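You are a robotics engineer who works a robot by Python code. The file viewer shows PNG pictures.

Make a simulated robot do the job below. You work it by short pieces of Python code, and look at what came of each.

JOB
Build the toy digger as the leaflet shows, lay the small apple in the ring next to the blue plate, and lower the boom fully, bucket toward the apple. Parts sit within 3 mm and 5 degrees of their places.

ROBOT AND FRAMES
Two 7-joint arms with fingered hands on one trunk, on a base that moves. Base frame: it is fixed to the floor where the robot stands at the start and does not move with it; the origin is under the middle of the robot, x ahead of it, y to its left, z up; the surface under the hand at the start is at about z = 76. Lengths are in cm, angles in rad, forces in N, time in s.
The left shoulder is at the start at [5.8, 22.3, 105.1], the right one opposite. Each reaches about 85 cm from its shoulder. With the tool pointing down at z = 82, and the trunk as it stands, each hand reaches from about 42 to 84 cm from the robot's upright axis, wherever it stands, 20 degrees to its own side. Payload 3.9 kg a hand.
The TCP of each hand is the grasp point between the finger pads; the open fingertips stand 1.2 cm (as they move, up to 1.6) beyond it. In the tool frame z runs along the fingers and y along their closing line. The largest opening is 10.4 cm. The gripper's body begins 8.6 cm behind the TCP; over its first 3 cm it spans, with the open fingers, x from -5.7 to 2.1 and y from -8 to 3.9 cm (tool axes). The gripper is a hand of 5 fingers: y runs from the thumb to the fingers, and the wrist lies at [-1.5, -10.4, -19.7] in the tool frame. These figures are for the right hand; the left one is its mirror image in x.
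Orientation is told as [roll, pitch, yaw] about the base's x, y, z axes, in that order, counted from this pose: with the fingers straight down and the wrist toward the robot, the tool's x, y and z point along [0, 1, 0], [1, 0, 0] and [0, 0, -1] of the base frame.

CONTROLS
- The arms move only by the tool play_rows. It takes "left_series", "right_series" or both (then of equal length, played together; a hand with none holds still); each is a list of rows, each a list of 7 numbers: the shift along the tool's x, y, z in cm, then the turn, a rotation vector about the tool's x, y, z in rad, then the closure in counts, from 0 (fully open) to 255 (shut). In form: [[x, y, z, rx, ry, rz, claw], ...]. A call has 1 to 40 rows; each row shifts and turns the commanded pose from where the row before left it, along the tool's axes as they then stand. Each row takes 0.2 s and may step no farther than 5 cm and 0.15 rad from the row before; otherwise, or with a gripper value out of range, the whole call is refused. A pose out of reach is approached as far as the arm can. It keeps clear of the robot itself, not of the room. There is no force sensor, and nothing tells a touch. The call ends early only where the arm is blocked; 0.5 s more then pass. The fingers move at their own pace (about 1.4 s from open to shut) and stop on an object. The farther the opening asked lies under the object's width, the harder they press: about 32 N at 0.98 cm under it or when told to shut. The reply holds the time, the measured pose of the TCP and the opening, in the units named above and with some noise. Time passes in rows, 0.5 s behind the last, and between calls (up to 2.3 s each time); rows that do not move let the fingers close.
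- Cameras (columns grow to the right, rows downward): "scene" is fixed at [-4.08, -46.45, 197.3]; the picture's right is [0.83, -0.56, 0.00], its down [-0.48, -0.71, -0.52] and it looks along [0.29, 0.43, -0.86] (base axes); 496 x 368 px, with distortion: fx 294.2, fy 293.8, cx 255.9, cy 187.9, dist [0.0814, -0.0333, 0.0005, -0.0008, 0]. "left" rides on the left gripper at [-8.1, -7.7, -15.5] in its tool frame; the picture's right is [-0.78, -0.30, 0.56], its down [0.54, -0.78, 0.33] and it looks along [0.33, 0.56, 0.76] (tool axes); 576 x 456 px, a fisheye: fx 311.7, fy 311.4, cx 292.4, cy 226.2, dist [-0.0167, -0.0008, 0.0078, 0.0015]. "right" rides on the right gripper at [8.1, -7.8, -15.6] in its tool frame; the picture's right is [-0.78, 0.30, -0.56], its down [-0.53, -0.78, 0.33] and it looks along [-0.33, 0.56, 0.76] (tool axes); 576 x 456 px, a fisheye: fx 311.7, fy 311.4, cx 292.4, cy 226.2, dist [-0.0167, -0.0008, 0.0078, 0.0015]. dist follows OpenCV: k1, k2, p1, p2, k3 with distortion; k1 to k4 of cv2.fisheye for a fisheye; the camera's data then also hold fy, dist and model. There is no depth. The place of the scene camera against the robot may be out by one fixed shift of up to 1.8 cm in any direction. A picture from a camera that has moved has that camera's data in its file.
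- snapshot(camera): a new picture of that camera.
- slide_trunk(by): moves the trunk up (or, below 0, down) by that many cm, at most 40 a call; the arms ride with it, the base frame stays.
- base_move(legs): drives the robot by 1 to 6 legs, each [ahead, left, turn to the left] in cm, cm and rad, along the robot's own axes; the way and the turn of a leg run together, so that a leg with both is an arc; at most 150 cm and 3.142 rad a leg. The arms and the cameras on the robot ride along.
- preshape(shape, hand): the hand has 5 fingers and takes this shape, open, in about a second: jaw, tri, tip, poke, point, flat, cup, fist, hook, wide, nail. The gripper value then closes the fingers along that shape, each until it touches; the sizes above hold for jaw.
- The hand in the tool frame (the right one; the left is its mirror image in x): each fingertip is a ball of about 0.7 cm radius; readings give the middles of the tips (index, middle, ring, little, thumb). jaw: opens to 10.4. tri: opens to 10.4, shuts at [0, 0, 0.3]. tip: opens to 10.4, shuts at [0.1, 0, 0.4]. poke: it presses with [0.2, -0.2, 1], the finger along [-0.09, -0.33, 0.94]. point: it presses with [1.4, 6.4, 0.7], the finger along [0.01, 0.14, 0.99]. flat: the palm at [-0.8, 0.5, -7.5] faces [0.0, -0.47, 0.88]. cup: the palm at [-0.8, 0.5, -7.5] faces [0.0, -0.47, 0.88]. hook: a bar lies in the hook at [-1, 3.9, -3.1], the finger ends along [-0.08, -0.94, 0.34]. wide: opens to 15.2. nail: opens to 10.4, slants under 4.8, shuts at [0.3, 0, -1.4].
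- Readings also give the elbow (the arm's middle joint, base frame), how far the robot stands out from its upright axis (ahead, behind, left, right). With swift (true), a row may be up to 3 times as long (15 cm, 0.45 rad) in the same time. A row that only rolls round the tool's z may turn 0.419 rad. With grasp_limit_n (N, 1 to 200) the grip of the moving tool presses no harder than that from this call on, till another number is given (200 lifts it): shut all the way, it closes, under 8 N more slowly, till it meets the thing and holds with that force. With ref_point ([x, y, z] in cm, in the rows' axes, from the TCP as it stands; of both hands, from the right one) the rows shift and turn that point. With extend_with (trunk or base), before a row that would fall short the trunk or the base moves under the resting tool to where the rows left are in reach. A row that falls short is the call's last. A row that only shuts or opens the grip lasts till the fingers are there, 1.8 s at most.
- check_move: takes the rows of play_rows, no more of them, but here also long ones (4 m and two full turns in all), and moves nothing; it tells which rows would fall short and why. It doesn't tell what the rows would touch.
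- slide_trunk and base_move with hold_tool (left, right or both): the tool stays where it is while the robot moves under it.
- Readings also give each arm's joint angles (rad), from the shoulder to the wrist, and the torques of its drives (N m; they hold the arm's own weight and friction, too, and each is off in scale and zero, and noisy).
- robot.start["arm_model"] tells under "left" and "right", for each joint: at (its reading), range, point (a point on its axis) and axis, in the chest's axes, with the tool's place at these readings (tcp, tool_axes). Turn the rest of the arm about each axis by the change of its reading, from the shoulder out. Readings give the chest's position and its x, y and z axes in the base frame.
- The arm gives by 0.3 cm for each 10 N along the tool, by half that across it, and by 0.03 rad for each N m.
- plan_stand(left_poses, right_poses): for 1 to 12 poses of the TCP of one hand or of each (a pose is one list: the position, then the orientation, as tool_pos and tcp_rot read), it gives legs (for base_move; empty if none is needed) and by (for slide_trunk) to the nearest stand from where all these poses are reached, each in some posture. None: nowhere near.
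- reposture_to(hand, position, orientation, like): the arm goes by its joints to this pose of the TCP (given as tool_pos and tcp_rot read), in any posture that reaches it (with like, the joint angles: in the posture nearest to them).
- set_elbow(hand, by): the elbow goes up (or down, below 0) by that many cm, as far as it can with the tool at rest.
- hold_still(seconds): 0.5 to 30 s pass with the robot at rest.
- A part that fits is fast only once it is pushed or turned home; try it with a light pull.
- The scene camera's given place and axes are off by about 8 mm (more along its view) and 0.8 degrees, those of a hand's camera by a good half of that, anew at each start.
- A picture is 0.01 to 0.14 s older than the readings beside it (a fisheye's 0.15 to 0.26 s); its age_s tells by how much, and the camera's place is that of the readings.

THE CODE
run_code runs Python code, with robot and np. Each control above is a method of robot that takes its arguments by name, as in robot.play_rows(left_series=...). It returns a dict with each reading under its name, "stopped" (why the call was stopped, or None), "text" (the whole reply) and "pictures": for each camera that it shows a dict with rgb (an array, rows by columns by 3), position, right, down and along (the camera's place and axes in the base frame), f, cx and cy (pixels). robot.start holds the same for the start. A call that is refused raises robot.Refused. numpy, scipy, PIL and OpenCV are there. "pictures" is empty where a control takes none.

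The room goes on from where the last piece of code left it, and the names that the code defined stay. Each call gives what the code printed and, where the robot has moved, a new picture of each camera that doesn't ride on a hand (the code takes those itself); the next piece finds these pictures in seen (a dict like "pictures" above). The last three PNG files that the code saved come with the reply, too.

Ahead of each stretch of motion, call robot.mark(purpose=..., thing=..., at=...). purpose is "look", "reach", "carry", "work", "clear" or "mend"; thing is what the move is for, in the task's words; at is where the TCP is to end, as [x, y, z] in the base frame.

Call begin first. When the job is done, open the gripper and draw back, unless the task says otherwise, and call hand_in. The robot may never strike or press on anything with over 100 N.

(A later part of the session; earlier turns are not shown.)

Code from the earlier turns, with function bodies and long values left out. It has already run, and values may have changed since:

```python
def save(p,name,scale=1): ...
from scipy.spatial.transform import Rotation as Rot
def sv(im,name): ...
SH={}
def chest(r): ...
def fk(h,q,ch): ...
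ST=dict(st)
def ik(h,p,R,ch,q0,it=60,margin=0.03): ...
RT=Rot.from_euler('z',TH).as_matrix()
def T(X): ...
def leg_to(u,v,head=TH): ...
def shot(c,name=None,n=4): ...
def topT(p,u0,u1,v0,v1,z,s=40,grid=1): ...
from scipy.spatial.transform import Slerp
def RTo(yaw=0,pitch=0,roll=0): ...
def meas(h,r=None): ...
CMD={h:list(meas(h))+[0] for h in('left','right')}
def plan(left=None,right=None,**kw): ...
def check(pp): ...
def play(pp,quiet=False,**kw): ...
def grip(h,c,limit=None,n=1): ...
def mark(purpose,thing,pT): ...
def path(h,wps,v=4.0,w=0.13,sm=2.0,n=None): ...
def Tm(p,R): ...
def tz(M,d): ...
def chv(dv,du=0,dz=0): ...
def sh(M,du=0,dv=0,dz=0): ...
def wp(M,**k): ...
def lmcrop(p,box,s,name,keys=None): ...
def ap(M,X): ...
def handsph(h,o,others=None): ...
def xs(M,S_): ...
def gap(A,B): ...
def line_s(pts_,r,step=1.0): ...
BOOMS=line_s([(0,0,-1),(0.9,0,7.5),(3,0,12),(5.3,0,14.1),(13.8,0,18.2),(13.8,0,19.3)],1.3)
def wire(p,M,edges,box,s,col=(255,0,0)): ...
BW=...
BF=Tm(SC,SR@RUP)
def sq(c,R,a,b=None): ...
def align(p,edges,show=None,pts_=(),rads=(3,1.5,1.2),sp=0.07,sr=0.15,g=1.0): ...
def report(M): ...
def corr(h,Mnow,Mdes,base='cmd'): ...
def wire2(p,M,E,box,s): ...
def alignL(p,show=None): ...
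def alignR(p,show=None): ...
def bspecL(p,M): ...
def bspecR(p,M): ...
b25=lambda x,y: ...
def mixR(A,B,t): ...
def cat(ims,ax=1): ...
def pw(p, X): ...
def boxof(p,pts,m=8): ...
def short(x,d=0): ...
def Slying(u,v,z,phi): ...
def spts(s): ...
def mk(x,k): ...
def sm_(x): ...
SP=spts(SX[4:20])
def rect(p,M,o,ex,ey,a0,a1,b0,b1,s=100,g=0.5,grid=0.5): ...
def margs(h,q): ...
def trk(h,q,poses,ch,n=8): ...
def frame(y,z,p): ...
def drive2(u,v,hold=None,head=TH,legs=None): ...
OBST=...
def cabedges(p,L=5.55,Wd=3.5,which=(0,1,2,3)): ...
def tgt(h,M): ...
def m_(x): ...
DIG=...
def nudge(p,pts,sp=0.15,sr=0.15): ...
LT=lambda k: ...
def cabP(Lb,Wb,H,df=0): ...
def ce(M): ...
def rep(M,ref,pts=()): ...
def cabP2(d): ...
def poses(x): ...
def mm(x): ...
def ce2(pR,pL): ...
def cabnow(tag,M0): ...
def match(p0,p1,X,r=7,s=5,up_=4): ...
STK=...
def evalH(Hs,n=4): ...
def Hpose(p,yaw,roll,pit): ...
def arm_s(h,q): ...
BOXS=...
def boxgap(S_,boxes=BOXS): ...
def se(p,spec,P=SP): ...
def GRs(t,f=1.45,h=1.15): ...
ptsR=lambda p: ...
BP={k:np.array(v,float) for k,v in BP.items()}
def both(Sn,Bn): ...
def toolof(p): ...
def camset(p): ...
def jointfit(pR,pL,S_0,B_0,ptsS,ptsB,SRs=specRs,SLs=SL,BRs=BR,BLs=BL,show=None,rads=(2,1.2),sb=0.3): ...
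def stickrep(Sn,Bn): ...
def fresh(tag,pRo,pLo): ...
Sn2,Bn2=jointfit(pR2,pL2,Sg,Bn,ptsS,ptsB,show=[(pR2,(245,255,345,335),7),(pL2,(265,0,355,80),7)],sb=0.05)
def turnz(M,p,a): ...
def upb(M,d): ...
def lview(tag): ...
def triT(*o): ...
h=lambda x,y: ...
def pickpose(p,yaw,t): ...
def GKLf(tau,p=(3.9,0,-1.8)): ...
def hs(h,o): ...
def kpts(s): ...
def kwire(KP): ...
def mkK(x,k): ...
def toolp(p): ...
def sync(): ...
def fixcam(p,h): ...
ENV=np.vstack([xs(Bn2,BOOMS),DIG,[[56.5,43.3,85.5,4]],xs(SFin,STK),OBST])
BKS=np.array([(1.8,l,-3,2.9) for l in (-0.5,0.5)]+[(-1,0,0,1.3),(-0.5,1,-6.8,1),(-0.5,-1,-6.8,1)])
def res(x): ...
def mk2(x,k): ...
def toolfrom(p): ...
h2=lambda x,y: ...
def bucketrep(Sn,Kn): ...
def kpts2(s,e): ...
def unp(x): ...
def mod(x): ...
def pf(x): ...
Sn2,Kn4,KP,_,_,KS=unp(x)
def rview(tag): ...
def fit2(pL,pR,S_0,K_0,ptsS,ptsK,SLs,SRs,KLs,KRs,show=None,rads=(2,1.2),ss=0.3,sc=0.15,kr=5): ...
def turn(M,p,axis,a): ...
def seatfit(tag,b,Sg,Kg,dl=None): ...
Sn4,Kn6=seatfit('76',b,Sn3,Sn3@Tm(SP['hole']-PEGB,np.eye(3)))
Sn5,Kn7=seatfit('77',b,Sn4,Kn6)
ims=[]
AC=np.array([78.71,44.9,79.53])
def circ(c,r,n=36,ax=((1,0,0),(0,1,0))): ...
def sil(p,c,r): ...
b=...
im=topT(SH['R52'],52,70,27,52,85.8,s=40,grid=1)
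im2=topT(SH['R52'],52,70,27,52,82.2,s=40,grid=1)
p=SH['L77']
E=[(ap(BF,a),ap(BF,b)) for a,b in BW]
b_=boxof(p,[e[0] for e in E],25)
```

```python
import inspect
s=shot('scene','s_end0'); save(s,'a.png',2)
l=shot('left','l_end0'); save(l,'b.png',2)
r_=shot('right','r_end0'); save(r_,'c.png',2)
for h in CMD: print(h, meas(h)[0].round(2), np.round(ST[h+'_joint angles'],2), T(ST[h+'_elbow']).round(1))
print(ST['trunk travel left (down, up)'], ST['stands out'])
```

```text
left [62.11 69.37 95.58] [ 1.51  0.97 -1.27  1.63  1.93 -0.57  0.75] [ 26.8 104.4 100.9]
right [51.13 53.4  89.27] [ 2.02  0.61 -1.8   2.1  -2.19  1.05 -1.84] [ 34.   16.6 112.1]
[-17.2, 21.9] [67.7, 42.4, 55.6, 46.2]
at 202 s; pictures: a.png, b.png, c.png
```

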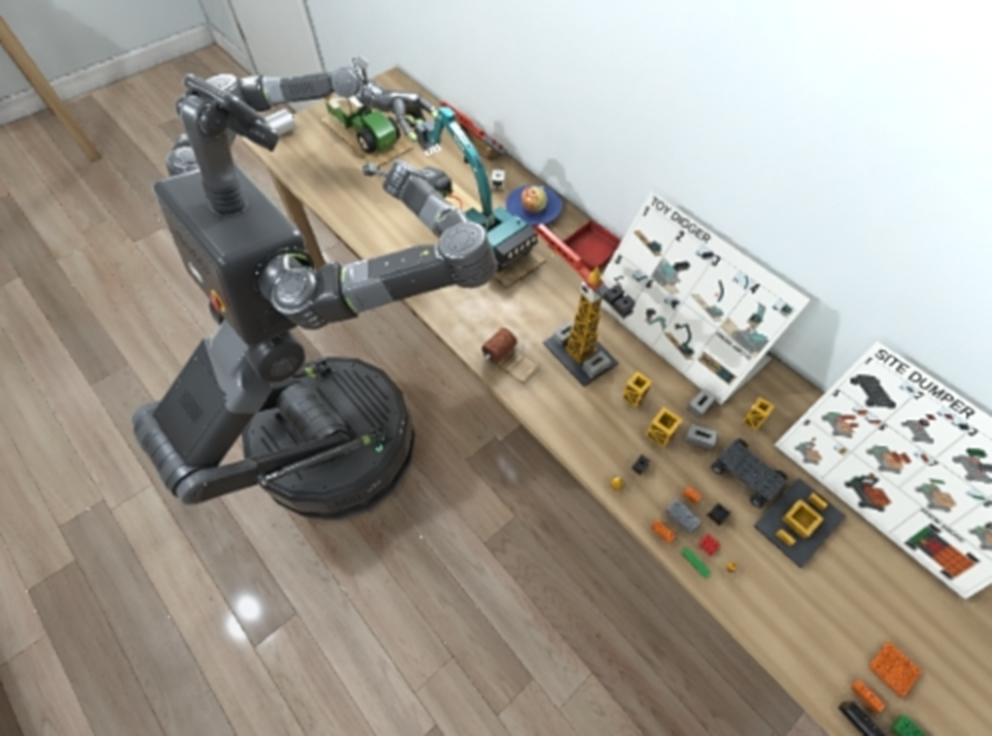

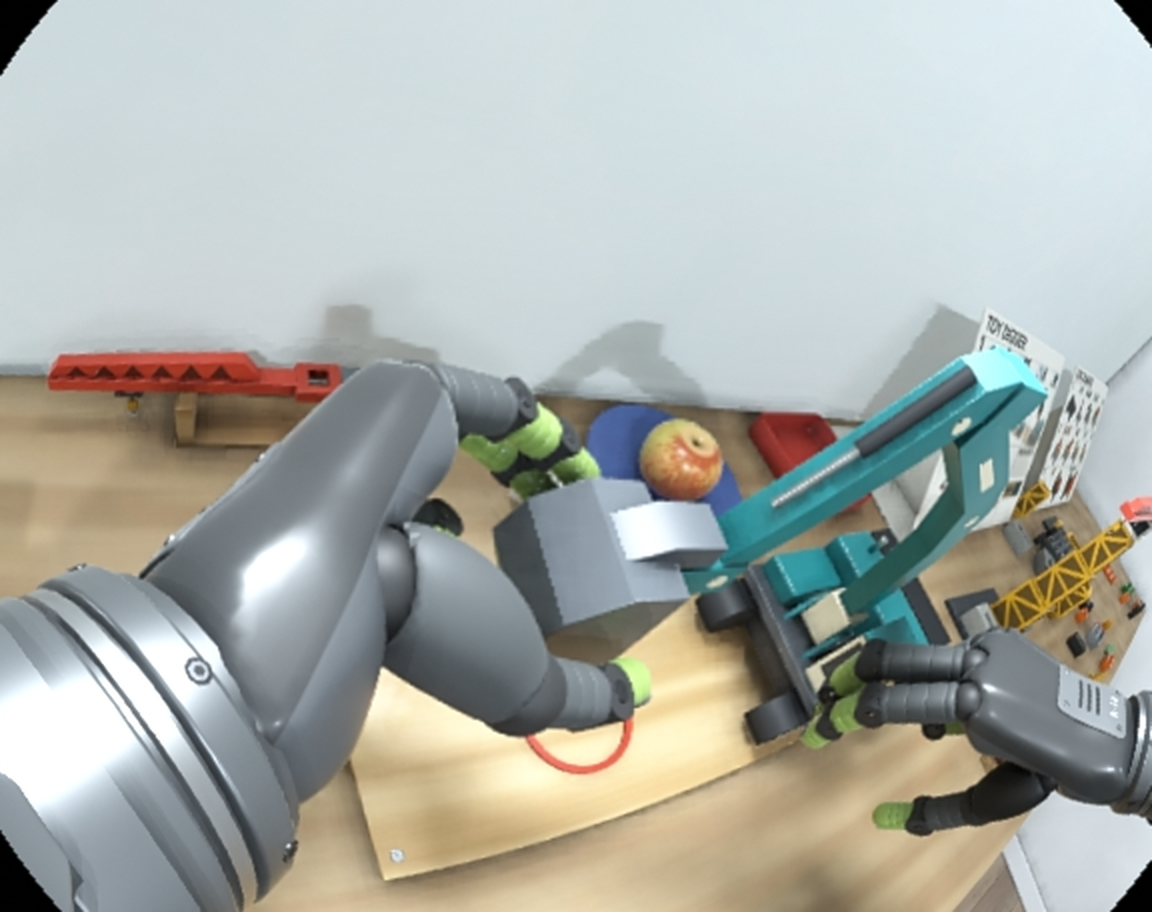

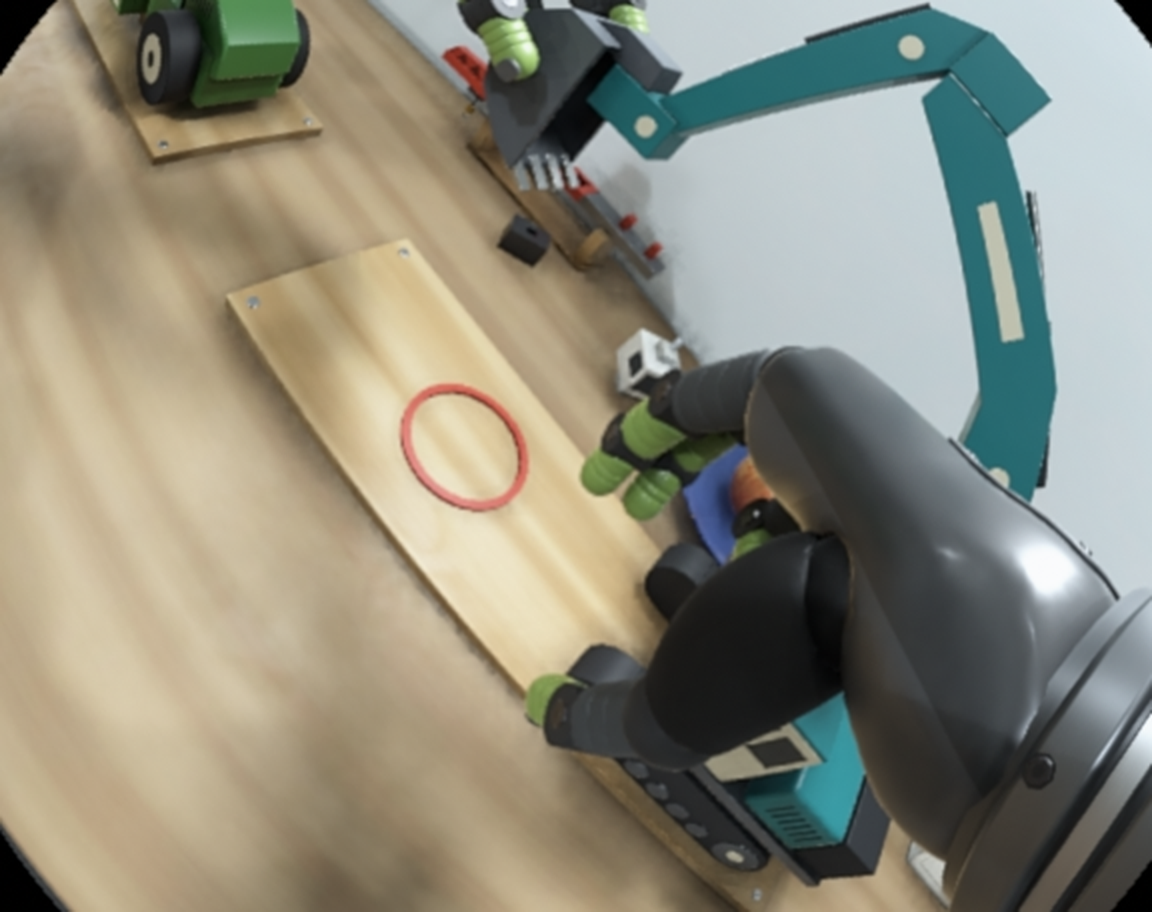

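```python
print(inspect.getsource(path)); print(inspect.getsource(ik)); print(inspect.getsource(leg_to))
print('OBST',OBST.shape,OBST.min(0),OBST.max(0)); print('ENV',ENV.shape,'DIG',DIG.shape, BOXS)
print(np.round(OBST[::6],1))
P=fk('right',np.array(ST['right_joint angles']),chest(ST))[2]; P=T(P); print(P.round(1)); print(np.linalg.norm(P[3]-P[1]),np.linalg.norm(P[5]-P[3]))
print(np.round(Bn2,3)); print(np.round(Sn5,3)); print(np.round(Kn7,3))
print(type(BP),type(SP),type(KP)); print(BP); print(SP); print(KP)
```

```text
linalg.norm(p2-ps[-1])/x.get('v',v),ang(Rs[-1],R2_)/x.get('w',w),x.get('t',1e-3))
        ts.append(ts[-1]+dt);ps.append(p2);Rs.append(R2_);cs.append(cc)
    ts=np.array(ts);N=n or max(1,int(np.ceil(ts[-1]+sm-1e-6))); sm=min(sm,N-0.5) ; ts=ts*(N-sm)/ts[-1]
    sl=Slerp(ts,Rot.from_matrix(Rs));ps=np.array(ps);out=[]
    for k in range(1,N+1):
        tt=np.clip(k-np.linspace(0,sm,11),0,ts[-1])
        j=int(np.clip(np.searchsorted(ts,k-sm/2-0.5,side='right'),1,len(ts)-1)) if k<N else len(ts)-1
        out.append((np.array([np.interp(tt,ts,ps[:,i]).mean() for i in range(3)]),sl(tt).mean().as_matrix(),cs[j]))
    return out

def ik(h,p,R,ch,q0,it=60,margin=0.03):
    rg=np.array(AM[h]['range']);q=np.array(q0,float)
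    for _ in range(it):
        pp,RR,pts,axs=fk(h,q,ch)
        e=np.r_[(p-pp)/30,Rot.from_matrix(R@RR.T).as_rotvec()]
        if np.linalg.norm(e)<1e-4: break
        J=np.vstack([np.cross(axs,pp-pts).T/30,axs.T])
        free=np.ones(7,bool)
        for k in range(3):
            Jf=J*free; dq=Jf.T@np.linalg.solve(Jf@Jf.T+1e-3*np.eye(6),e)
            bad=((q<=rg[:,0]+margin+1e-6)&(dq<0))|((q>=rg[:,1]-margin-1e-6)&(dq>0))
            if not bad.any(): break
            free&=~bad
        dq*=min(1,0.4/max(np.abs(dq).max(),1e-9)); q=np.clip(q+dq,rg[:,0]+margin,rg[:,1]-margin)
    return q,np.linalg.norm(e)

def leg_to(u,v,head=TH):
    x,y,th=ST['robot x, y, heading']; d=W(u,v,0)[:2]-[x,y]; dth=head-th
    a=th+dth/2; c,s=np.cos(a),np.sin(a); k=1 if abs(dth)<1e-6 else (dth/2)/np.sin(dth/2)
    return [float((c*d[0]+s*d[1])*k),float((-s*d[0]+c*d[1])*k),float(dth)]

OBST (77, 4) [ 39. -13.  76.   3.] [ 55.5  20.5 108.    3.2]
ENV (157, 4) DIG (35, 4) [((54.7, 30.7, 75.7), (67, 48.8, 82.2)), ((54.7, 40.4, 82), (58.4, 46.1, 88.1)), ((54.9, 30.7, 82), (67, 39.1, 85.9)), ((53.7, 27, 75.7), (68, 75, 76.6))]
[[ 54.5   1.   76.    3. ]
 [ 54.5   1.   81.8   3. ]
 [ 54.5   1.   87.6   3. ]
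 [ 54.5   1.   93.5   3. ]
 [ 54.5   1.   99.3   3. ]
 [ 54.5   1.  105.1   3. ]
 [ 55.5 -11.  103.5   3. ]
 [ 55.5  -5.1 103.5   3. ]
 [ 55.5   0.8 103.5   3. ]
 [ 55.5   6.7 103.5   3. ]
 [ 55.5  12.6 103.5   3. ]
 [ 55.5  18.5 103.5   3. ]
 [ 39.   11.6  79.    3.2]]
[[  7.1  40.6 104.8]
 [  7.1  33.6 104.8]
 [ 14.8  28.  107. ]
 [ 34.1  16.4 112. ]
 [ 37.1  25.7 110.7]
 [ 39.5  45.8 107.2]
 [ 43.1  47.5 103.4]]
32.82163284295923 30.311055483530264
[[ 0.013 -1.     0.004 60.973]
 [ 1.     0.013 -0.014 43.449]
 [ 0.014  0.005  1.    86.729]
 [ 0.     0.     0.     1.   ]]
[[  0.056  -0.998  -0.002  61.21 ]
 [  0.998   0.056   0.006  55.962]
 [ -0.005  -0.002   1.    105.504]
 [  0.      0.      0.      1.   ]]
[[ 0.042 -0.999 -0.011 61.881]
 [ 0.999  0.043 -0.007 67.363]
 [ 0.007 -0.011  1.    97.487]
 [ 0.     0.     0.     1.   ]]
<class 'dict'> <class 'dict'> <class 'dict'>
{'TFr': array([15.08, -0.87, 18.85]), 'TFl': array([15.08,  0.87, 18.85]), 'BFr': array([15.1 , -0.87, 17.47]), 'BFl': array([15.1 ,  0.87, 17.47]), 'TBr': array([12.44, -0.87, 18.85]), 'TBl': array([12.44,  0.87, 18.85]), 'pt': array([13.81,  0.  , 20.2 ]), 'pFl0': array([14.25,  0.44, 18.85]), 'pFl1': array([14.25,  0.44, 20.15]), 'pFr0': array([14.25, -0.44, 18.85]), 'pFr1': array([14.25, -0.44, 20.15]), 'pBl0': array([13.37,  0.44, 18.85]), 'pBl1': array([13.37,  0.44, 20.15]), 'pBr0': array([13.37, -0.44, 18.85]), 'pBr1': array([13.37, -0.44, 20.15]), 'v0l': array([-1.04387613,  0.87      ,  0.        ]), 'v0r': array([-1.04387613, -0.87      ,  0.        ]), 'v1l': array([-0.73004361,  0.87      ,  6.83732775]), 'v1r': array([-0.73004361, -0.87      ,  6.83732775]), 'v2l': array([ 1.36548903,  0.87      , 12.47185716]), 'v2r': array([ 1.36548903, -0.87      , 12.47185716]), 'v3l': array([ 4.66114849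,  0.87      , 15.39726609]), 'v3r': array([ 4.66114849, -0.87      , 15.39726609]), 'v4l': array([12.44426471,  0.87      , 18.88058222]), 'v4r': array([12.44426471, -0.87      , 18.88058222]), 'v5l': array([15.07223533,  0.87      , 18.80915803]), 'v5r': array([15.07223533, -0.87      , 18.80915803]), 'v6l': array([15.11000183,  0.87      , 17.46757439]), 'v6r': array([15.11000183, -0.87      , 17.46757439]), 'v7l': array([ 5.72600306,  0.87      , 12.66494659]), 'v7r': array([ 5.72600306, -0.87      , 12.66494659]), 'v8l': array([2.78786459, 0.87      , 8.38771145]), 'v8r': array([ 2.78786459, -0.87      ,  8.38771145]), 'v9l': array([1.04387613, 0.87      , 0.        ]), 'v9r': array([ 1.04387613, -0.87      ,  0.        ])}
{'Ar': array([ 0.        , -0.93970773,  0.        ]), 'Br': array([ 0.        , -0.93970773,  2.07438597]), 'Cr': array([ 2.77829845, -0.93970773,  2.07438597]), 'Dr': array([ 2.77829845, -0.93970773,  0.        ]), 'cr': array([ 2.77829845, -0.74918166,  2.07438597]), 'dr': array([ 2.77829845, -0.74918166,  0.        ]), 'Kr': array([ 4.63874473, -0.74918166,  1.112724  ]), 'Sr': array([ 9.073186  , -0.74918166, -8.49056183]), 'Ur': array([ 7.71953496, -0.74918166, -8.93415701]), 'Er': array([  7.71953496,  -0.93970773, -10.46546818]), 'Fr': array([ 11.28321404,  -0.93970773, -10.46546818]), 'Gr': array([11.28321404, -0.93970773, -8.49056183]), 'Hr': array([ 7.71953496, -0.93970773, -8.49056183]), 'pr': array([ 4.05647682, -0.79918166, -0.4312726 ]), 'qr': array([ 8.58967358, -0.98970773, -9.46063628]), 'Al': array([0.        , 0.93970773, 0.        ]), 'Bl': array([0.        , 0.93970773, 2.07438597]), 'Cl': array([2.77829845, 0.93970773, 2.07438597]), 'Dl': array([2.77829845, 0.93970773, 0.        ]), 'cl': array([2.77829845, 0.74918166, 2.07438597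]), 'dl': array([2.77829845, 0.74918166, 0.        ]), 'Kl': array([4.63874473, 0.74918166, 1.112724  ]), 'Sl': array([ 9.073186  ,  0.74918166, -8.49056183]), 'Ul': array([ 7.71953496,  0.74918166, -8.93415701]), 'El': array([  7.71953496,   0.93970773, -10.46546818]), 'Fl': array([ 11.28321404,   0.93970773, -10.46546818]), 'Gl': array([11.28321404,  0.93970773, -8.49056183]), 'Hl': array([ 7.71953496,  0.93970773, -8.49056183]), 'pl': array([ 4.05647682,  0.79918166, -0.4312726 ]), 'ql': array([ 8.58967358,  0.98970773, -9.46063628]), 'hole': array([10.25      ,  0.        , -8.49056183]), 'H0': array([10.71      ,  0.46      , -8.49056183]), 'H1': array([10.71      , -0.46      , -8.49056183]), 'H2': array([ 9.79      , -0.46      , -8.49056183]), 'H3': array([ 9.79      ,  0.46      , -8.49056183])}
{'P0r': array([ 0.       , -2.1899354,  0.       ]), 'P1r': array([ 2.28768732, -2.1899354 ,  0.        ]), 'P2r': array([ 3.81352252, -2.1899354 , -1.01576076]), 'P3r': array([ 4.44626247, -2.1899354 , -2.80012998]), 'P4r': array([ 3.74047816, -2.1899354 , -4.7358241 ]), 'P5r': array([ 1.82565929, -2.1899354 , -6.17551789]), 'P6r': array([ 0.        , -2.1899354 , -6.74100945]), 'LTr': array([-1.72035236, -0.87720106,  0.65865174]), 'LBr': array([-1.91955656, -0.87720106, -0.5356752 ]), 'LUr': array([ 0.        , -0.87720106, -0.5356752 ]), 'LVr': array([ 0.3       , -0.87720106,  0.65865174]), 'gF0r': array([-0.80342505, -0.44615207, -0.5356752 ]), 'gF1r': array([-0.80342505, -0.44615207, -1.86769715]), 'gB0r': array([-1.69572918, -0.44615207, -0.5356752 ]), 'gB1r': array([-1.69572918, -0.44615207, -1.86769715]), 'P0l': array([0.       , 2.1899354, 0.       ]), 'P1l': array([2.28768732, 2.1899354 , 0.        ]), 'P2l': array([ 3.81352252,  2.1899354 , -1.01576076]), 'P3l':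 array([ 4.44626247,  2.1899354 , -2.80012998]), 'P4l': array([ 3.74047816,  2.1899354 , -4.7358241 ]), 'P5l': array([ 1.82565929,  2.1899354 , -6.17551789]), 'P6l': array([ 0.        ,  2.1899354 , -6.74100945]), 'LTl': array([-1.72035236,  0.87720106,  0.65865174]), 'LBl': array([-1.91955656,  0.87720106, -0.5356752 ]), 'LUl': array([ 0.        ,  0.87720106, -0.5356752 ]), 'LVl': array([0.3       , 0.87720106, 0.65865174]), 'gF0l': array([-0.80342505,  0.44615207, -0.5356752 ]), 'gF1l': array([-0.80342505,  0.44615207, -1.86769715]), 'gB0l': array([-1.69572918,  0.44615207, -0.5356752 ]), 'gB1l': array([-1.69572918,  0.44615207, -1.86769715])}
at 202 s; pictures: none, as the robot has not moved
```

```python
APL=np.array([78.75,44.9,79.45]); RING=np.array([60.8,60.8,76.5])
BK=xs(Kn7,BKS) if np.abs(BKS[:,:3]).max()<20 else BKS
ARCH=np.vstack([xs(Bn2,BOOMS) if np.abs(BOOMS[:,:3]).max()<30 else BOOMS, xs(Sn5,STK) if np.abs(STK[:,:3]).max()<30 else STK, BK])
print(ARCH.min(0),ARCH.max(0))
def sweep(h,q,poses,ch,o,apple=None,n=8,other=None):
    q=np.array(q,float)
    for A,B in zip(poses[:-1],poses[1:]):
        sl=Slerp([0,1],Rot.from_matrix([A[:3,:3],B[:3,:3]])); g=dict(arch=99,box=99,obst=99,a_arch=99,a_obst=99,ap=99,wall=99,oth=99); mm=9;me=0
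        for t in np.linspace(0,1,n+1)[1:]:
            M=Tm(A[:3,3]*(1-t)+B[:3,3]*t,sl(t).as_matrix())
            q,e=ik(h,RT@M[:3,3],RT@M[:3,:3],ch,q); mm=min(mm,margs(h,q).min()); me=max(me,e)
            S_=xs(M,handsph(h,o,None)); P=T(fk(h,q,ch)[2]); AS=np.vstack([line_s([P[3],P[5]],4.5,3),line_s([P[1],P[3]],5.5,3),[[*P[3],6.5]]])
            g['arch']=min(g['arch'],gap(S_,ARCH)[0]); g['box']=min(g['box'],boxgap(S_)); g['obst']=min(g['obst'],gap(S_,OBST)[0])
            g['a_arch']=min(g['a_arch'],gap(AS,ARCH)[0]); g['a_obst']=min(g['a_obst'],gap(AS,OBST)[0]); g['wall']=min(g['wall'],round(88.7-(S_[:,0]+S_[:,3]).max(),1))
            if other is not None: g['oth']=min(g['oth'],gap(np.vstack([S_,AS]),other)[0])
            if apple is not None:
                a=np.array([[*ap(M,apple),3.6]]); g['ap']=min(g['ap'],gap(a,ARCH)[0],boxgap(a,BOXS[:3]))
        print(B[:3,3].round(1),'q',q.round(2),'m %.2f e %.3f'%(mm,me),'elb',P[3].round(0),'wr',P[5].round(0),{k:float(v) for k,v in g.items() if v<99})
    return q
q0=np.array(ST['right_joint angles']); M0=Tm(*meas('right'))
for yaw,pit,rol in [(20,0,10),(10,-5,10),(25,0,5),(15,-8,12)]:
    print('----',yaw,pit,rol)
    RA=RTo(yaw,pit,rol)
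    P1=Tm([49.5,36,95],RA)
    q=sweep('right',q0,[M0,Tm([49,45,93],mixR(M0[:3,:3],RA,.5)),P1],chest(ST),9.3)
    P2=sh(P1,6.8,2.0); chB=chv(2.0,6.8)
    GA=Tm(APL+[0,0,0.2],RA)
    q=sweep('right',q,[P2,Tm([68,39,94],RA),tz(GA,-8),GA],chB,9.3)
```

```text
[60.93519945 43.46282622 85.72958114  1.        ] [ 62.93327721  69.20397659 106.49590199   2.9       ]
---- 20 0 10
[49. 45. 93.] q [ 2.13  0.89 -1.77  2.17 -1.88  1.01 -2.08] m 0.34 e 0.000 elb [ 28.   9. 113.] wr [ 39.  37. 112.] {'arch': 2.0, 'box': 3.45, 'obst': 15.2, 'a_arch': 17.0, 'a_obst': 14.1, 'wall': 30.1}
[49.5 36.  95. ] q [ 2.16  1.12 -1.76  2.06 -1.57  1.04 -2.45] m 0.35 e 0.000 elb [ 22.   5. 111.] wr [ 41.  28. 114.] {'arch': 3.3, 'box': 4.23, 'obst': 6.2, 'a_arch': 21.4, 'a_obst': 11.7, 'wall': 30.6}
[68. 39. 94.] q [ 2.05  0.85 -1.75  1.59 -1.48  0.96 -2.67] m 0.33 e 0.000 elb [ 36.  12. 111.] wr [ 60.  31. 113.] {'arch': 1.9, 'box': 6.07, 'obst': 6.1, 'a_arch': 15.4, 'a_obst': 3.1, 'wall': 12.1}
[79.2 43.6 87.5] q [ 1.84  0.47 -1.72  1.   -1.39  0.87 -2.94] m 0.06 e 0.000 elb [ 44.  22. 107.] wr [ 71.  35. 107.] {'arch': 4.9, 'box': 3.93, 'obst': 7.2, 'a_arch': 10.5, 'a_obst': 0.0, 'wall': 0.9}
[78.8 44.9 79.6] q [ 1.73  0.46 -1.76  1.01 -1.45  0.73 -2.9 ] m 0.07 e 0.000 elb [ 44.  23. 104.] wr [71. 37. 99.] {'arch': 3.8, 'box': 5.39, 'obst': 13.8, 'a_arch': 6.6, 'a_obst': -0.3, 'wall': 0.9}
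---- 10 -5 10
[49. 45. 93.] q [ 2.12  0.89 -1.77  2.22 -2.    1.06 -1.92] m 0.29 e 0.000 elb [ 28.   9. 112.] wr [ 38.  38. 111.] {'arch': 2.2, 'box': 3.49, 'obst': 15.6, 'a_arch': 17.1, 'a_obst': 14.0, 'wall': 30.1}
[49.5 36.  95. ] q [ 2.17  1.15 -1.76  2.18 -1.81  1.05 -2.13] m 0.29 e 0.000 elb [ 21.   4. 111.] wr [ 38.  29. 113.] {'arch': 3.9, 'box': 4.51, 'obst': 6.4, 'a_arch': 22.2, 'a_obst': 13.9, 'wall': 31.6}
[68. 39. 94.] q [ 2.06  0.89 -1.78  1.73 -1.74  0.92 -2.32] m 0.39 e 0.000 elb [ 35.  11. 111.] wr [ 57.  32. 112.] {'arch': 2.9, 'box': 5.21, 'obst': 6.4, 'a_arch': 14.2, 'a_obst': 3.8, 'wall': 13.1}
[78.3 43.4 87.5] q [ 1.88  0.57 -1.78  1.25 -1.7   0.77 -2.47] m 0.53 e 0.000 elb [ 42.  20. 108.] wr [ 67.  36. 106.] {'arch': 3.3, 'box': 3.41, 'obst': 6.7, 'a_arch': 7.7, 'a_obst': 0.1, 'wall': 2.7}
[78.8 44.9 79.6] q [ 1.75  0.51 -1.83  1.2  -1.8   0.64 -2.4 ] m 0.54 e 0.000 elb [ 43.  21. 105.] wr [68. 38. 98.] {'arch': 2.6, 'box': 5.03, 'obst': 12.1, 'a_arch': 4.0, 'a_obst': -0.4, 'wall': 2.3}
---- 25 0 5
[49. 45. 93.] q [ 2.14  0.88 -1.78  2.17 -1.88  1.02 -2.13] m 0.35 e 0.000 elb [ 28.  10. 113.] wr [ 39.  38. 112.] {'arch': 2.1, 'box': 3.58, 'obst': 15.6, 'a_arch': 17.0, 'a_obst': 14.1, 'wall': 30.1}
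[49.5 36.  95. ] q [ 2.19  1.1  -1.77  2.06 -1.58  1.06 -2.54] m 0.35 e 0.000 elb [ 22.   5. 112.] wr [ 41.  29. 115.] {'arch': 3.3, 'box': 4.28, 'obst': 7.0, 'a_arch': 21.3, 'a_obst': 12.2, 'wall': 30.6}
[68. 39. 94.] q [ 2.07  0.83 -1.77  1.59 -1.49  0.97 -2.77] m 0.23 e 0.000 elb [ 36.  13. 112.] wr [ 60.  32. 114.] {'arch': 1.5, 'box': 6.32, 'obst': 7.0, 'a_arch': 15.0, 'a_obst': 3.7, 'wall': 12.1}
[79.  44.3 87.6] q [ 1.78  0.46 -1.57  1.03 -1.57  0.95 -2.97] m 0.03 e 0.012 elb [ 44.  23. 106.] wr [ 71.  37. 107.] {'arch': 4.1, 'box': 3.99, 'obst': 8.1, 'a_arch': 9.3, 'a_obst': 0.4, 'wall': 1.0}
[78.8 44.9 79.6] q [ 1.69  0.45 -1.66  1.02 -1.57  0.8  -2.97] m 0.03 e 0.010 elb [ 44.  23. 103.] wr [71. 38. 99.] {'arch': 3.0, 'box': 5.56, 'obst': 14.7, 'a_arch': 5.9, 'a_obst': 0.1, 'wall': 1.1}
---- 15 -8 12
[49. 45. 93.] q [ 2.11  0.92 -1.77  2.23 -2.01  1.   -1.96] m 0.28 e 0.000 elb [ 27.   9. 112.] wr [ 38.  37. 111.] {'arch': 2.2, 'box': 3.6, 'obst': 15.3, 'a_arch': 17.1, 'a_obst': 14.0, 'wall': 30.1}
[49.5 36.  95. ] q [ 2.15  1.21 -1.76  2.18 -1.77  0.93 -2.26] m 0.28 e 0.000 elb [ 20.   4. 110.] wr [ 38.  27. 112.] {'arch': 3.8, 'box': 4.65, 'obst': 6.2, 'a_arch': 22.4, 'a_obst': 12.9, 'wall': 31.4}
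[68. 39. 94.] q [ 2.05  0.93 -1.78  1.73 -1.68  0.81 -2.45] m 0.39 e 0.000 elb [ 34.  10. 111.] wr [ 57.  30. 111.] {'arch': 2.5, 'box': 5.18, 'obst': 4.5, 'a_arch': 15.0, 'a_obst': 2.5, 'wall': 12.9}
[78.1 43.  87.4] q [ 1.86  0.62 -1.77  1.27 -1.6   0.67 -2.63] m 0.37 e 0.000 elb [ 42.  18. 108.] wr [ 67.  34. 105.] {'arch': 3.2, 'box': 2.92, 'obst': 4.7, 'a_arch': 8.9, 'a_obst': -1.3, 'wall': 2.8}
[78.8 44.9 79.6] q [ 1.73  0.55 -1.82  1.2  -1.69  0.54 -2.57] m 0.38 e 0.000 elb [ 43.  20. 104.] wr [68. 36. 97.] {'arch': 1.6, 'box': 4.91, 'obst': 10.2, 'a_arch': 5.0, 'a_obst': -1.5, 'wall': 2.2}
at 202 s; pictures: none, as the robot has not moved
```

```python
RA=RTo(12,-4,10)
def applepose(c,R): return Tm(np.array(c)-R@np.array([-0.4,0,0.3]),R)
GA=applepose(APL+[0,0,0.05],RA); AIN=np.array([-0.4,0,0.3])
for bu,bv in [(7,64),(7,67),(5,66)]:
    print('--- base',bu,bv)
    q=q0.copy()
    for t in np.linspace(0,1,9)[1:]:
        chB=chv((bv-56.2)*t,(bu-1.18)*t); q,e=ik('right',RT@M0[:3,3],RT@M0[:3,:3],chB,q)
    print(q.round(2),e,T(fk('right',q,chB)[2][3]).round(1))
    q=sweep('right',q,[M0,Tm([50,44,93],mixR(M0[:3,:3],RA,.6)),Tm([53,37.5,95],RA),Tm([68,38.5,94],RA),tz(GA,-8),GA],chB,9.3)
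    PL=applepose([60.8,60.8,79.7],RA)
    q=sweep('right',q,[GA,tz(GA,-8),Tm([70,38.5,94],RA),Tm([53,37,95],RA),Tm([48.5,44,93],RA),Tm([48,56,85],RA),sh(PL,-6,0,2.2),sh(PL,0,0,2),PL],chB,7,apple=AIN)
HG=np.array([60.9,43.54,84.18])
KPt=np.array([ap(Kn7,v) for v in KP.values()]); SPt=np.array([ap(Sn5,v) for v in SP.values()])
for a in range(20,46,3):
    M=turn(np.eye(4),HG,[-1,0,0],a); X=KPt@M[:3,:3].T+M[:3,3]; i=X[:,2].argmin(); Y=SPt@M[:3,:3].T+M[:3,3]
    ac=np.array([60.8,79.7])
    print(a,'lowest',list(KP)[i],X[i].round(1),'min d to apple (v,z)',(np.linalg.norm(X[:,1:]-ac,axis=1).min()-3.5).round(1),(np.linalg.norm(Y[:,1:]-ac,axis=1).min()-3.5).round(1))
print(list(SH.keys()))
```

```text
8. 56. 85.] q [ 1.97  0.8  -1.88  2.43 -2.32  1.16 -1.46] m 0.06 e 0.000 elb [ 36.  19. 110.] wr [ 38.  49. 103.] {'arch': 4.1, 'box': 1.47, 'obst': 15.7, 'a_arch': 17.9, 'a_obst': 10.5, 'ap': 3.15, 'wall': 32.9}
[54.7 61.1 82.3] q [ 1.89  0.59 -1.88  2.13 -2.34  1.07 -1.48] m 0.12 e 0.000 elb [ 41.  25. 108.] wr [ 44.  54. 101.] {'arch': 4.7, 'box': 4.58, 'obst': 25.6, 'a_arch': 11.3, 'a_obst': 6.4, 'ap': 6.09, 'wall': 26.6}
[60.7 61.1 82.1] q [ 1.88  0.55 -1.88  1.91 -2.25  0.95 -1.63] m 0.41 e 0.000 elb [ 42.  26. 108.] wr [ 50.  54. 100.] {'arch': 3.8, 'box': 3.97, 'obst': 25.9, 'a_arch': 5.5, 'a_obst': 6.2, 'ap': 6.3, 'wall': 20.6}
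[60.7 61.1 80.1] q [ 1.84  0.54 -1.9   1.9  -2.31  0.93 -1.61] m 0.55 e 0.000 elb [ 42.  26. 107.] wr [50. 54. 98.] {'arch': 3.8, 'box': 1.97, 'obst': 26.0, 'a_arch': 5.6, 'a_obst': 5.7, 'ap': 6.5, 'wall': 20.6}
--- base 7 67
[ 2.08  1.02 -1.85  2.39 -2.17  1.01 -1.99] 1.099100606971736e-05 [ 30.7  17.4 110.4]
[50. 44. 93.] q [ 2.22  1.36 -1.82  2.35 -1.8   1.02 -2.31] m 0.12 e 0.000 elb [ 21.  13. 108.] wr [ 39.  37. 111.] {'arch': 1.5, 'box': 3.25, 'obst': 14.1, 'a_arch': 17.0, 'a_obst': 16.4, 'wall': 30.0}
[53.  37.5 95. ] q [ 2.24  1.43 -1.81  2.14 -1.6   1.05 -2.54] m 0.19 e 0.000 elb [ 19.  12. 108.] wr [ 43.  30. 113.] {'arch': 2.5, 'box': 4.39, 'obst': 6.6, 'a_arch': 21.2, 'a_obst': 11.5, 'wall': 27.8}
[68.  38.5 94. ] q [ 2.09  1.02 -1.83  1.58 -1.5   0.89 -2.72] m 0.28 e 0.000 elb [ 31.  17. 111.] wr [ 58.  31. 112.] {'arch': 2.7, 'box': 5.48, 'obst': 5.9, 'a_arch': 14.8, 'a_obst': 4.7, 'wall': 12.8}
[78.4 43.8 87.7] q [ 1.89  0.66 -1.81  1.11 -1.42  0.76 -2.86] m 0.14 e 0.000 elb [ 40.  26. 108.] wr [ 68.  37. 106.] {'arch': 3.8, 'box': 3.57, 'obst': 6.4, 'a_arch': 8.0, 'a_obst': 3.3, 'wall': 2.4}
[78.7 45.2 79.9] q [ 1.76  0.62 -1.84  1.08 -1.47  0.61 -2.83] m 0.14 e 0.000 elb [ 41.  27. 105.] wr [68. 38. 98.] {'arch': 2.7, 'box': 5.08, 'obst': 12.5, 'a_arch': 3.9, 'a_obst': 3.6, 'wall': 2.2}
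[78.4 43.8 87.7] q [ 1.89  0.66 -1.81  1.11 -1.42  0.76 -2.86] m 0.14 e 0.000 elb [ 40.  26. 108.] wr [ 68.  37. 106.] {'arch': 2.7, 'box': 6.15, 'obst': 12.5, 'a_arch': 4.4, 'a_obst': 3.6, 'ap': 8.06, 'wall': 2.7}
[70.  38.5 94. ] q [ 2.07  0.97 -1.82  1.49 -1.46  0.88 -2.77] m 0.16 e 0.000 elb [ 32.  18. 111.] wr [ 60.  31. 112.] {'arch': 3.9, 'box': 4.57, 'obst': 6.5, 'a_arch': 8.6, 'a_obst': 3.2, 'ap': 4.47, 'wall': 4.0}
[53. 37. 95.] q [ 2.26  1.44 -1.82  2.13 -1.59  1.05 -2.56] m 0.27 e 0.000 elb [ 19.  12. 107.] wr [ 43.  30. 113.] {'arch': 3.3, 'box': 5.76, 'obst': 5.7, 'a_arch': 15.0, 'a_obst': 4.7, 'ap': 1.9, 'wall': 13.5}
[48.5 44.  93. ] q [ 2.24  1.38 -1.83  2.39 -1.77  1.06 -2.21] m 0.13 e 0.000 elb [ 20.  13. 108.] wr [ 38.  37. 111.] {'arch': 3.9, 'box': 4.13, 'obst': 7.1, 'a_arch': 22.1, 'a_obst': 12.0, 'ap': 3.15, 'wall': 28.9}
[48. 56. 85.] q [ 1.99  0.93 -1.91  2.46 -2.31  1.1  -1.54] m 0.05 e 0.000 elb [ 34.  19. 109.] wr [ 38.  49. 103.] {'arch': 4.1, 'box': 1.47, 'obst': 15.7, 'a_arch': 17.9, 'a_obst': 13.2, 'ap': 3.15, 'wall': 32.9}
[54.7 61.1 82.3] q [ 1.9   0.69 -1.9   2.17 -2.34  1.03 -1.53] m 0.09 e 0.000 elb [ 39.  25. 108.] wr [ 44.  54. 101.] {'arch': 4.7, 'box': 4.58, 'obst': 25.6, 'a_arch': 11.3, 'a_obst': 8.2, 'ap': 6.09, 'wall': 26.6}
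[60.7 61.1 82.1] q [ 1.9   0.64 -1.9   1.95 -2.25  0.91 -1.68] m 0.37 e 0.000 elb [ 40.  26. 108.] wr [ 50.  54. 100.] {'arch': 3.8, 'box': 3.97, 'obst': 25.9, 'a_arch': 5.5, 'a_obst': 7.7, 'ap': 6.3, 'wall': 20.6}
[60.7 61.1 80.1] q [ 1.86  0.63 -1.92  1.94 -2.3   0.9  -1.65] m 0.56 e 0.000 elb [ 40.  27. 107.] wr [50. 54. 98.] {'arch': 3.8, 'box': 1.97, 'obst': 26.0, 'a_arch': 5.6, 'a_obst': 7.2, 'ap': 6.5, 'wall': 20.6}
--- base 5 66
[ 2.07  0.96 -1.85  2.32 -2.16  0.99 -1.99] 7.347412231820057e-06 [ 30.3  17.6 110.7]
[50. 44. 93.] q [ 2.2   1.28 -1.83  2.29 -1.82  1.   -2.29] m 0.19 e 0.000 elb [ 21.  13. 109.] wr [ 39.  37. 111.] {'arch': 1.5, 'box': 3.25, 'obst': 14.1, 'a_arch': 17.0, 'a_obst': 16.6, 'wall': 30.0}
[53.  37.5 95. ] q [ 2.22  1.35 -1.81  2.08 -1.61  1.03 -2.52] m 0.24 e 0.000 elb [ 19.  12. 108.] wr [ 43.  30. 113.] {'arch': 2.5, 'box': 4.39, 'obst': 6.6, 'a_arch': 21.2, 'a_obst': 11.5, 'wall': 27.8}
[68.  38.5 94. ] q [ 2.07  0.95 -1.82  1.5  -1.48  0.88 -2.74] m 0.26 e 0.000 elb [ 30.  18. 111.] wr [ 58.  31. 112.] {'arch': 2.7, 'box': 5.48, 'obst': 5.9, 'a_arch': 14.8, 'a_obst': 4.8, 'wall': 12.8}
[78.4 43.8 87.7] q [ 1.86  0.58 -1.77  0.98 -1.38  0.78 -2.93] m 0.07 e 0.000 elb [ 39.  27. 108.] wr [ 68.  37. 106.] {'arch': 3.8, 'box': 3.57, 'obst': 6.4, 'a_arch': 7.9, 'a_obst': 3.6, 'wall': 2.4}
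[78.7 45.2 79.9] q [ 1.73  0.53 -1.8   0.95 -1.42  0.64 -2.91] m 0.08 e 0.000 elb [ 40.  28. 104.] wr [68. 38. 98.] {'arch': 2.7, 'box': 5.08, 'obst': 12.5, 'a_arch': 3.7, 'a_obst': 4.2, 'wall': 2.2}
[78.4 43.8 87.7] q [ 1.86  0.58 -1.78  0.98 -1.38  0.78 -2.93] m 0.07 e 0.000 elb [ 39.  27. 108.] wr [ 68.  37. 106.] {'arch': 2.7, 'box': 6.15, 'obst': 12.5, 'a_arch': 4.2, 'a_obst': 4.2, 'ap': 8.06, 'wall': 2.7}
[70.  38.5 94. ] q [ 2.05  0.9  -1.81  1.4  -1.45  0.88 -2.79] m 0.10 e 0.000 elb [ 32.  19. 111.] wr [ 60.  31. 112.] {'arch': 3.9, 'box': 4.57, 'obst': 6.5, 'a_arch': 8.6, 'a_obst': 3.6, 'ap': 4.47, 'wall': 4.0}
[53. 37. 95.] q [ 2.24  1.36 -1.82  2.08 -1.6   1.02 -2.54] m 0.26 e 0.000 elb [ 19.  12. 108.] wr [ 43.  30. 113.] {'arch': 3.3, 'box': 5.76, 'obst': 5.7, 'a_arch': 15.0, 'a_obst': 4.8, 'ap': 1.9, 'wall': 13.5}
[48.5 44.  93. ] q [ 2.22  1.31 -1.84  2.33 -1.8   1.04 -2.18] m 0.19 e 0.000 elb [ 20.  12. 109.] wr [ 38.  37. 111.] {'arch': 3.9, 'box': 4.13, 'obst': 7.1, 'a_arch': 22.1, 'a_obst': 12.0, 'ap': 3.15, 'wall': 28.9}
[48. 56. 85.] q [ 1.98  0.87 -1.89  2.38 -2.29  1.08 -1.56] m 0.12 e 0.000 elb [ 33.  19. 110.] wr [ 38.  49. 103.] {'arch': 4.1, 'box': 1.47, 'obst': 15.7, 'a_arch': 17.9, 'a_obst': 14.0, 'ap': 3.15, 'wall': 32.9}
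[54.7 61.1 82.3] q [ 1.9   0.64 -1.89  2.09 -2.31  1.01 -1.57] m 0.17 e 0.000 elb [ 38.  25. 108.] wr [ 44.  54. 101.] {'arch': 4.7, 'box': 4.58, 'obst': 25.6, 'a_arch': 11.3, 'a_obst': 9.3, 'ap': 6.09, 'wall': 26.6}
[60.7 61.1 82.1] q [ 1.89  0.58 -1.89  1.86 -2.21  0.89 -1.72] m 0.45 e 0.000 elb [ 39.  27. 108.] wr [ 50.  54. 100.] {'arch': 3.8, 'box': 3.97, 'obst': 25.9, 'a_arch': 5.5, 'a_obst': 8.8, 'ap': 6.3, 'wall': 20.6}
[60.7 61.1 80.1] q [ 1.85  0.58 -1.91  1.85 -2.27  0.87 -1.69] m 0.60 e 0.000 elb [ 39.  27. 107.] wr [50. 54. 98.] {'arch': 3.8, 'box': 1.97, 'obst': 26.0, 'a_arch': 5.6, 'a_obst': 8.4, 'ap': 6.5, 'wall': 20.6}
20 lowest P5l [59.8 70.2 82.1] min d to apple (v,z) 4.3 5.9
23 lowest P5l [59.8 70.1 80.7] min d to apple (v,z) 3.8 5.0
26 lowest P5l [59.8 69.8 79.3] min d to apple (v,z) 3.5 4.2
29 lowest P5l [59.8 69.5 77.9] min d to apple (v,z) 3.4 3.4
32 lowest P5l [59.8 69.2 76.6] min d to apple (v,z) 3.4 2.7
35 lowest P5l [59.8 68.7 75.2] min d to apple (v,z) 3.6 2.2
38 lowest P4l [59.9 70.6 73.9] min d to apple (v,z) 3.7 1.7
41 lowest P4l [59.9 70.1 72.5] min d to apple (v,z) 3.6 1.5
44 lowest P4l [59.9 69.4 71.1] min d to apple (v,z) 3.6 1.4
['L0', 'R0', 'S0', 'L1', 'R1', 'S1', 'R2', 'L2', 'R3', 'L3', 'R4', 'L4', 'R5', 'L5', 'R6', 'L6', 'R7', 'L7', 'R8', 'S8', 'R9', 'S9', 'R10', 'R11', 'R12', 'R13', 'R14', 'R15', 'R16', 'L16', 'R17', 'R18', 'L18', 'L19', 'R20', 'L20', 'R21', 'L21', 'R22', 'L22', 'L23', 'R23', 'L24', 'R24', 'L25', 'R25', 'L26', 'R26', 'L27', 'R27', 'L28', 'R28', 'L29', 'R30', 'L30', 'R31', 'R32', 'R32b', 'R33', 'R34', 'L34', 'R35', 'L35', 'L36', 'R36', 'R37', 'L37', 'R38', 'L38', 'R39', 'L39', 'R40', 'L40', 'L41', 'R41', 'L42', 'L43', 'L44', 'L45', 'L46', 'R46', 'L47', 'R47', 'L48', 'R48', 'L49', 'R49', 'R50', 'L50', 'R51', 'L51',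 'R52', 'L52', 'R53', 'L53', 'L54', 'L55', 'L56', 'L57', 'R57', 'L58', 'R58', 'L59', 'R59', 'R60', 'R61', 'R62', 'R63', 'R64', 'R65', 'R66', 'L66', 'R67', 'L67', 'R68', 'L68', 'R69', 'L69', 'L70', 'R70', 'L71', 'R71', 'L72', 'R72', 'L73', 'R73', 'R74', 'R75', 'L75', 'R76', 'L76', 'R77', 'L77', 's_end0', 'l_end0', 'r_end0']
at 202 s; pictures: none, as the robot has not moved
```

```python
def LR(al): a=np.radians(al); return frame(np.array([1.,0,0]),np.array([0,-np.sin(a),-np.cos(a)]),[0,0,0])[:3,:3]
ML=Tm(*CMD['left'][:2]); WAIT=Tm([61.6,76.5,106],LR(50))
print(np.round(ST['left_fingertips'],1))
pp=plan(left=[wp(tz(ML,-3),v=1.6),wp(tz(ML,-6.5)),wp(WAIT)])
for p_,R_,c_ in pp['left']: print(p_.round(1),gap(xs(Tm(p_,R_),hs('left',5.96)),ARCH))
check(pp)
```

```text
[[-0.8  3.6  0.5]
 [ 0.8  3.7  0.4]
 [ 2.6 -0.7 -5.5]
 [ 3.6 -0.9 -6.2]
 [ 0.  -3.8  0.3]]
[62.1 69.3 95.7] (-0.5, 10, 45)
[62.1 70.3 96.2] (-0.2, 10, 45)
[62.2 72.1 97.2] (1.1, 10, 45)
[62.2 74.2 99.2] (3.4, 4, 44)
[ 62.   75.6 102.4] (6.3, 4, 44)
[ 61.7  76.3 105. ] (8.6, 4, 44)
[ 61.6  76.5 106. ] (9.6, 4, 44)
[7] every row is in reach
left fingertips at the last pose, as now bent (base frame): [[55.4, 83.5, 106.3], [55.3, 84.6, 105.0], [50.2, 89.6, 107.5], [49.9, 90.9, 107.0], [47.9, 83.2, 105.7]]
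at 202 s; pictures: scene
```

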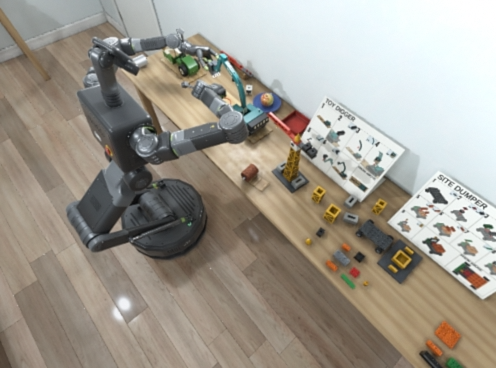

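```python
mark('clear','bucket',WAIT[:3,3])
play(pp)
l=shot('left','L78'); r_=shot('right','R78')
save(l,'a.png',2); save(r_,'b.png',2)
print(T(ST['left_elbow']).round(1))
for t in (0.5,1):
    chB=chv(9.8*t,4.8*t); q,e=ik('left',RT@WAIT[:3,3],RT@WAIT[:3,:3],chB,np.array(ST['left_joint angles'])); print(q.round(2),e,margs('left',q).round(2))
```

```text
t 203.3 stopped None base [-5.68, 55.92, 0.117] chest [-3.59, 56.14, 105.42]
left T [ 61.67  77.07 106.01] rpyT [-50.4   0.3   0.7] open 5.96 q [1.794, 1.033, -1.239, 1.553, 1.864, -0.946, 0.819] elbT [ 26. 105. 106.]
  err [0.07 0.57 0.01] [-0.42  0.28  0.74] tq [13.61, -1.17, 6.47, 0.34, 0.07, 0.77, 0.08]
[ 25.6 105.4 106.4]
[ 1.83  1.01 -1.28  1.71  1.75 -0.89  1.02] 1.0650332262400712e-06 [1.14 1.41 1.29 0.81 1.12 1.12 1.99]
[ 1.87  0.97 -1.33  1.84  1.61 -0.86  1.24] 2.009854040101543e-05 [1.1  1.37 1.24 0.68 1.25 1.15 1.76]
at 203 s; pictures: scene, a.png, b.png
```

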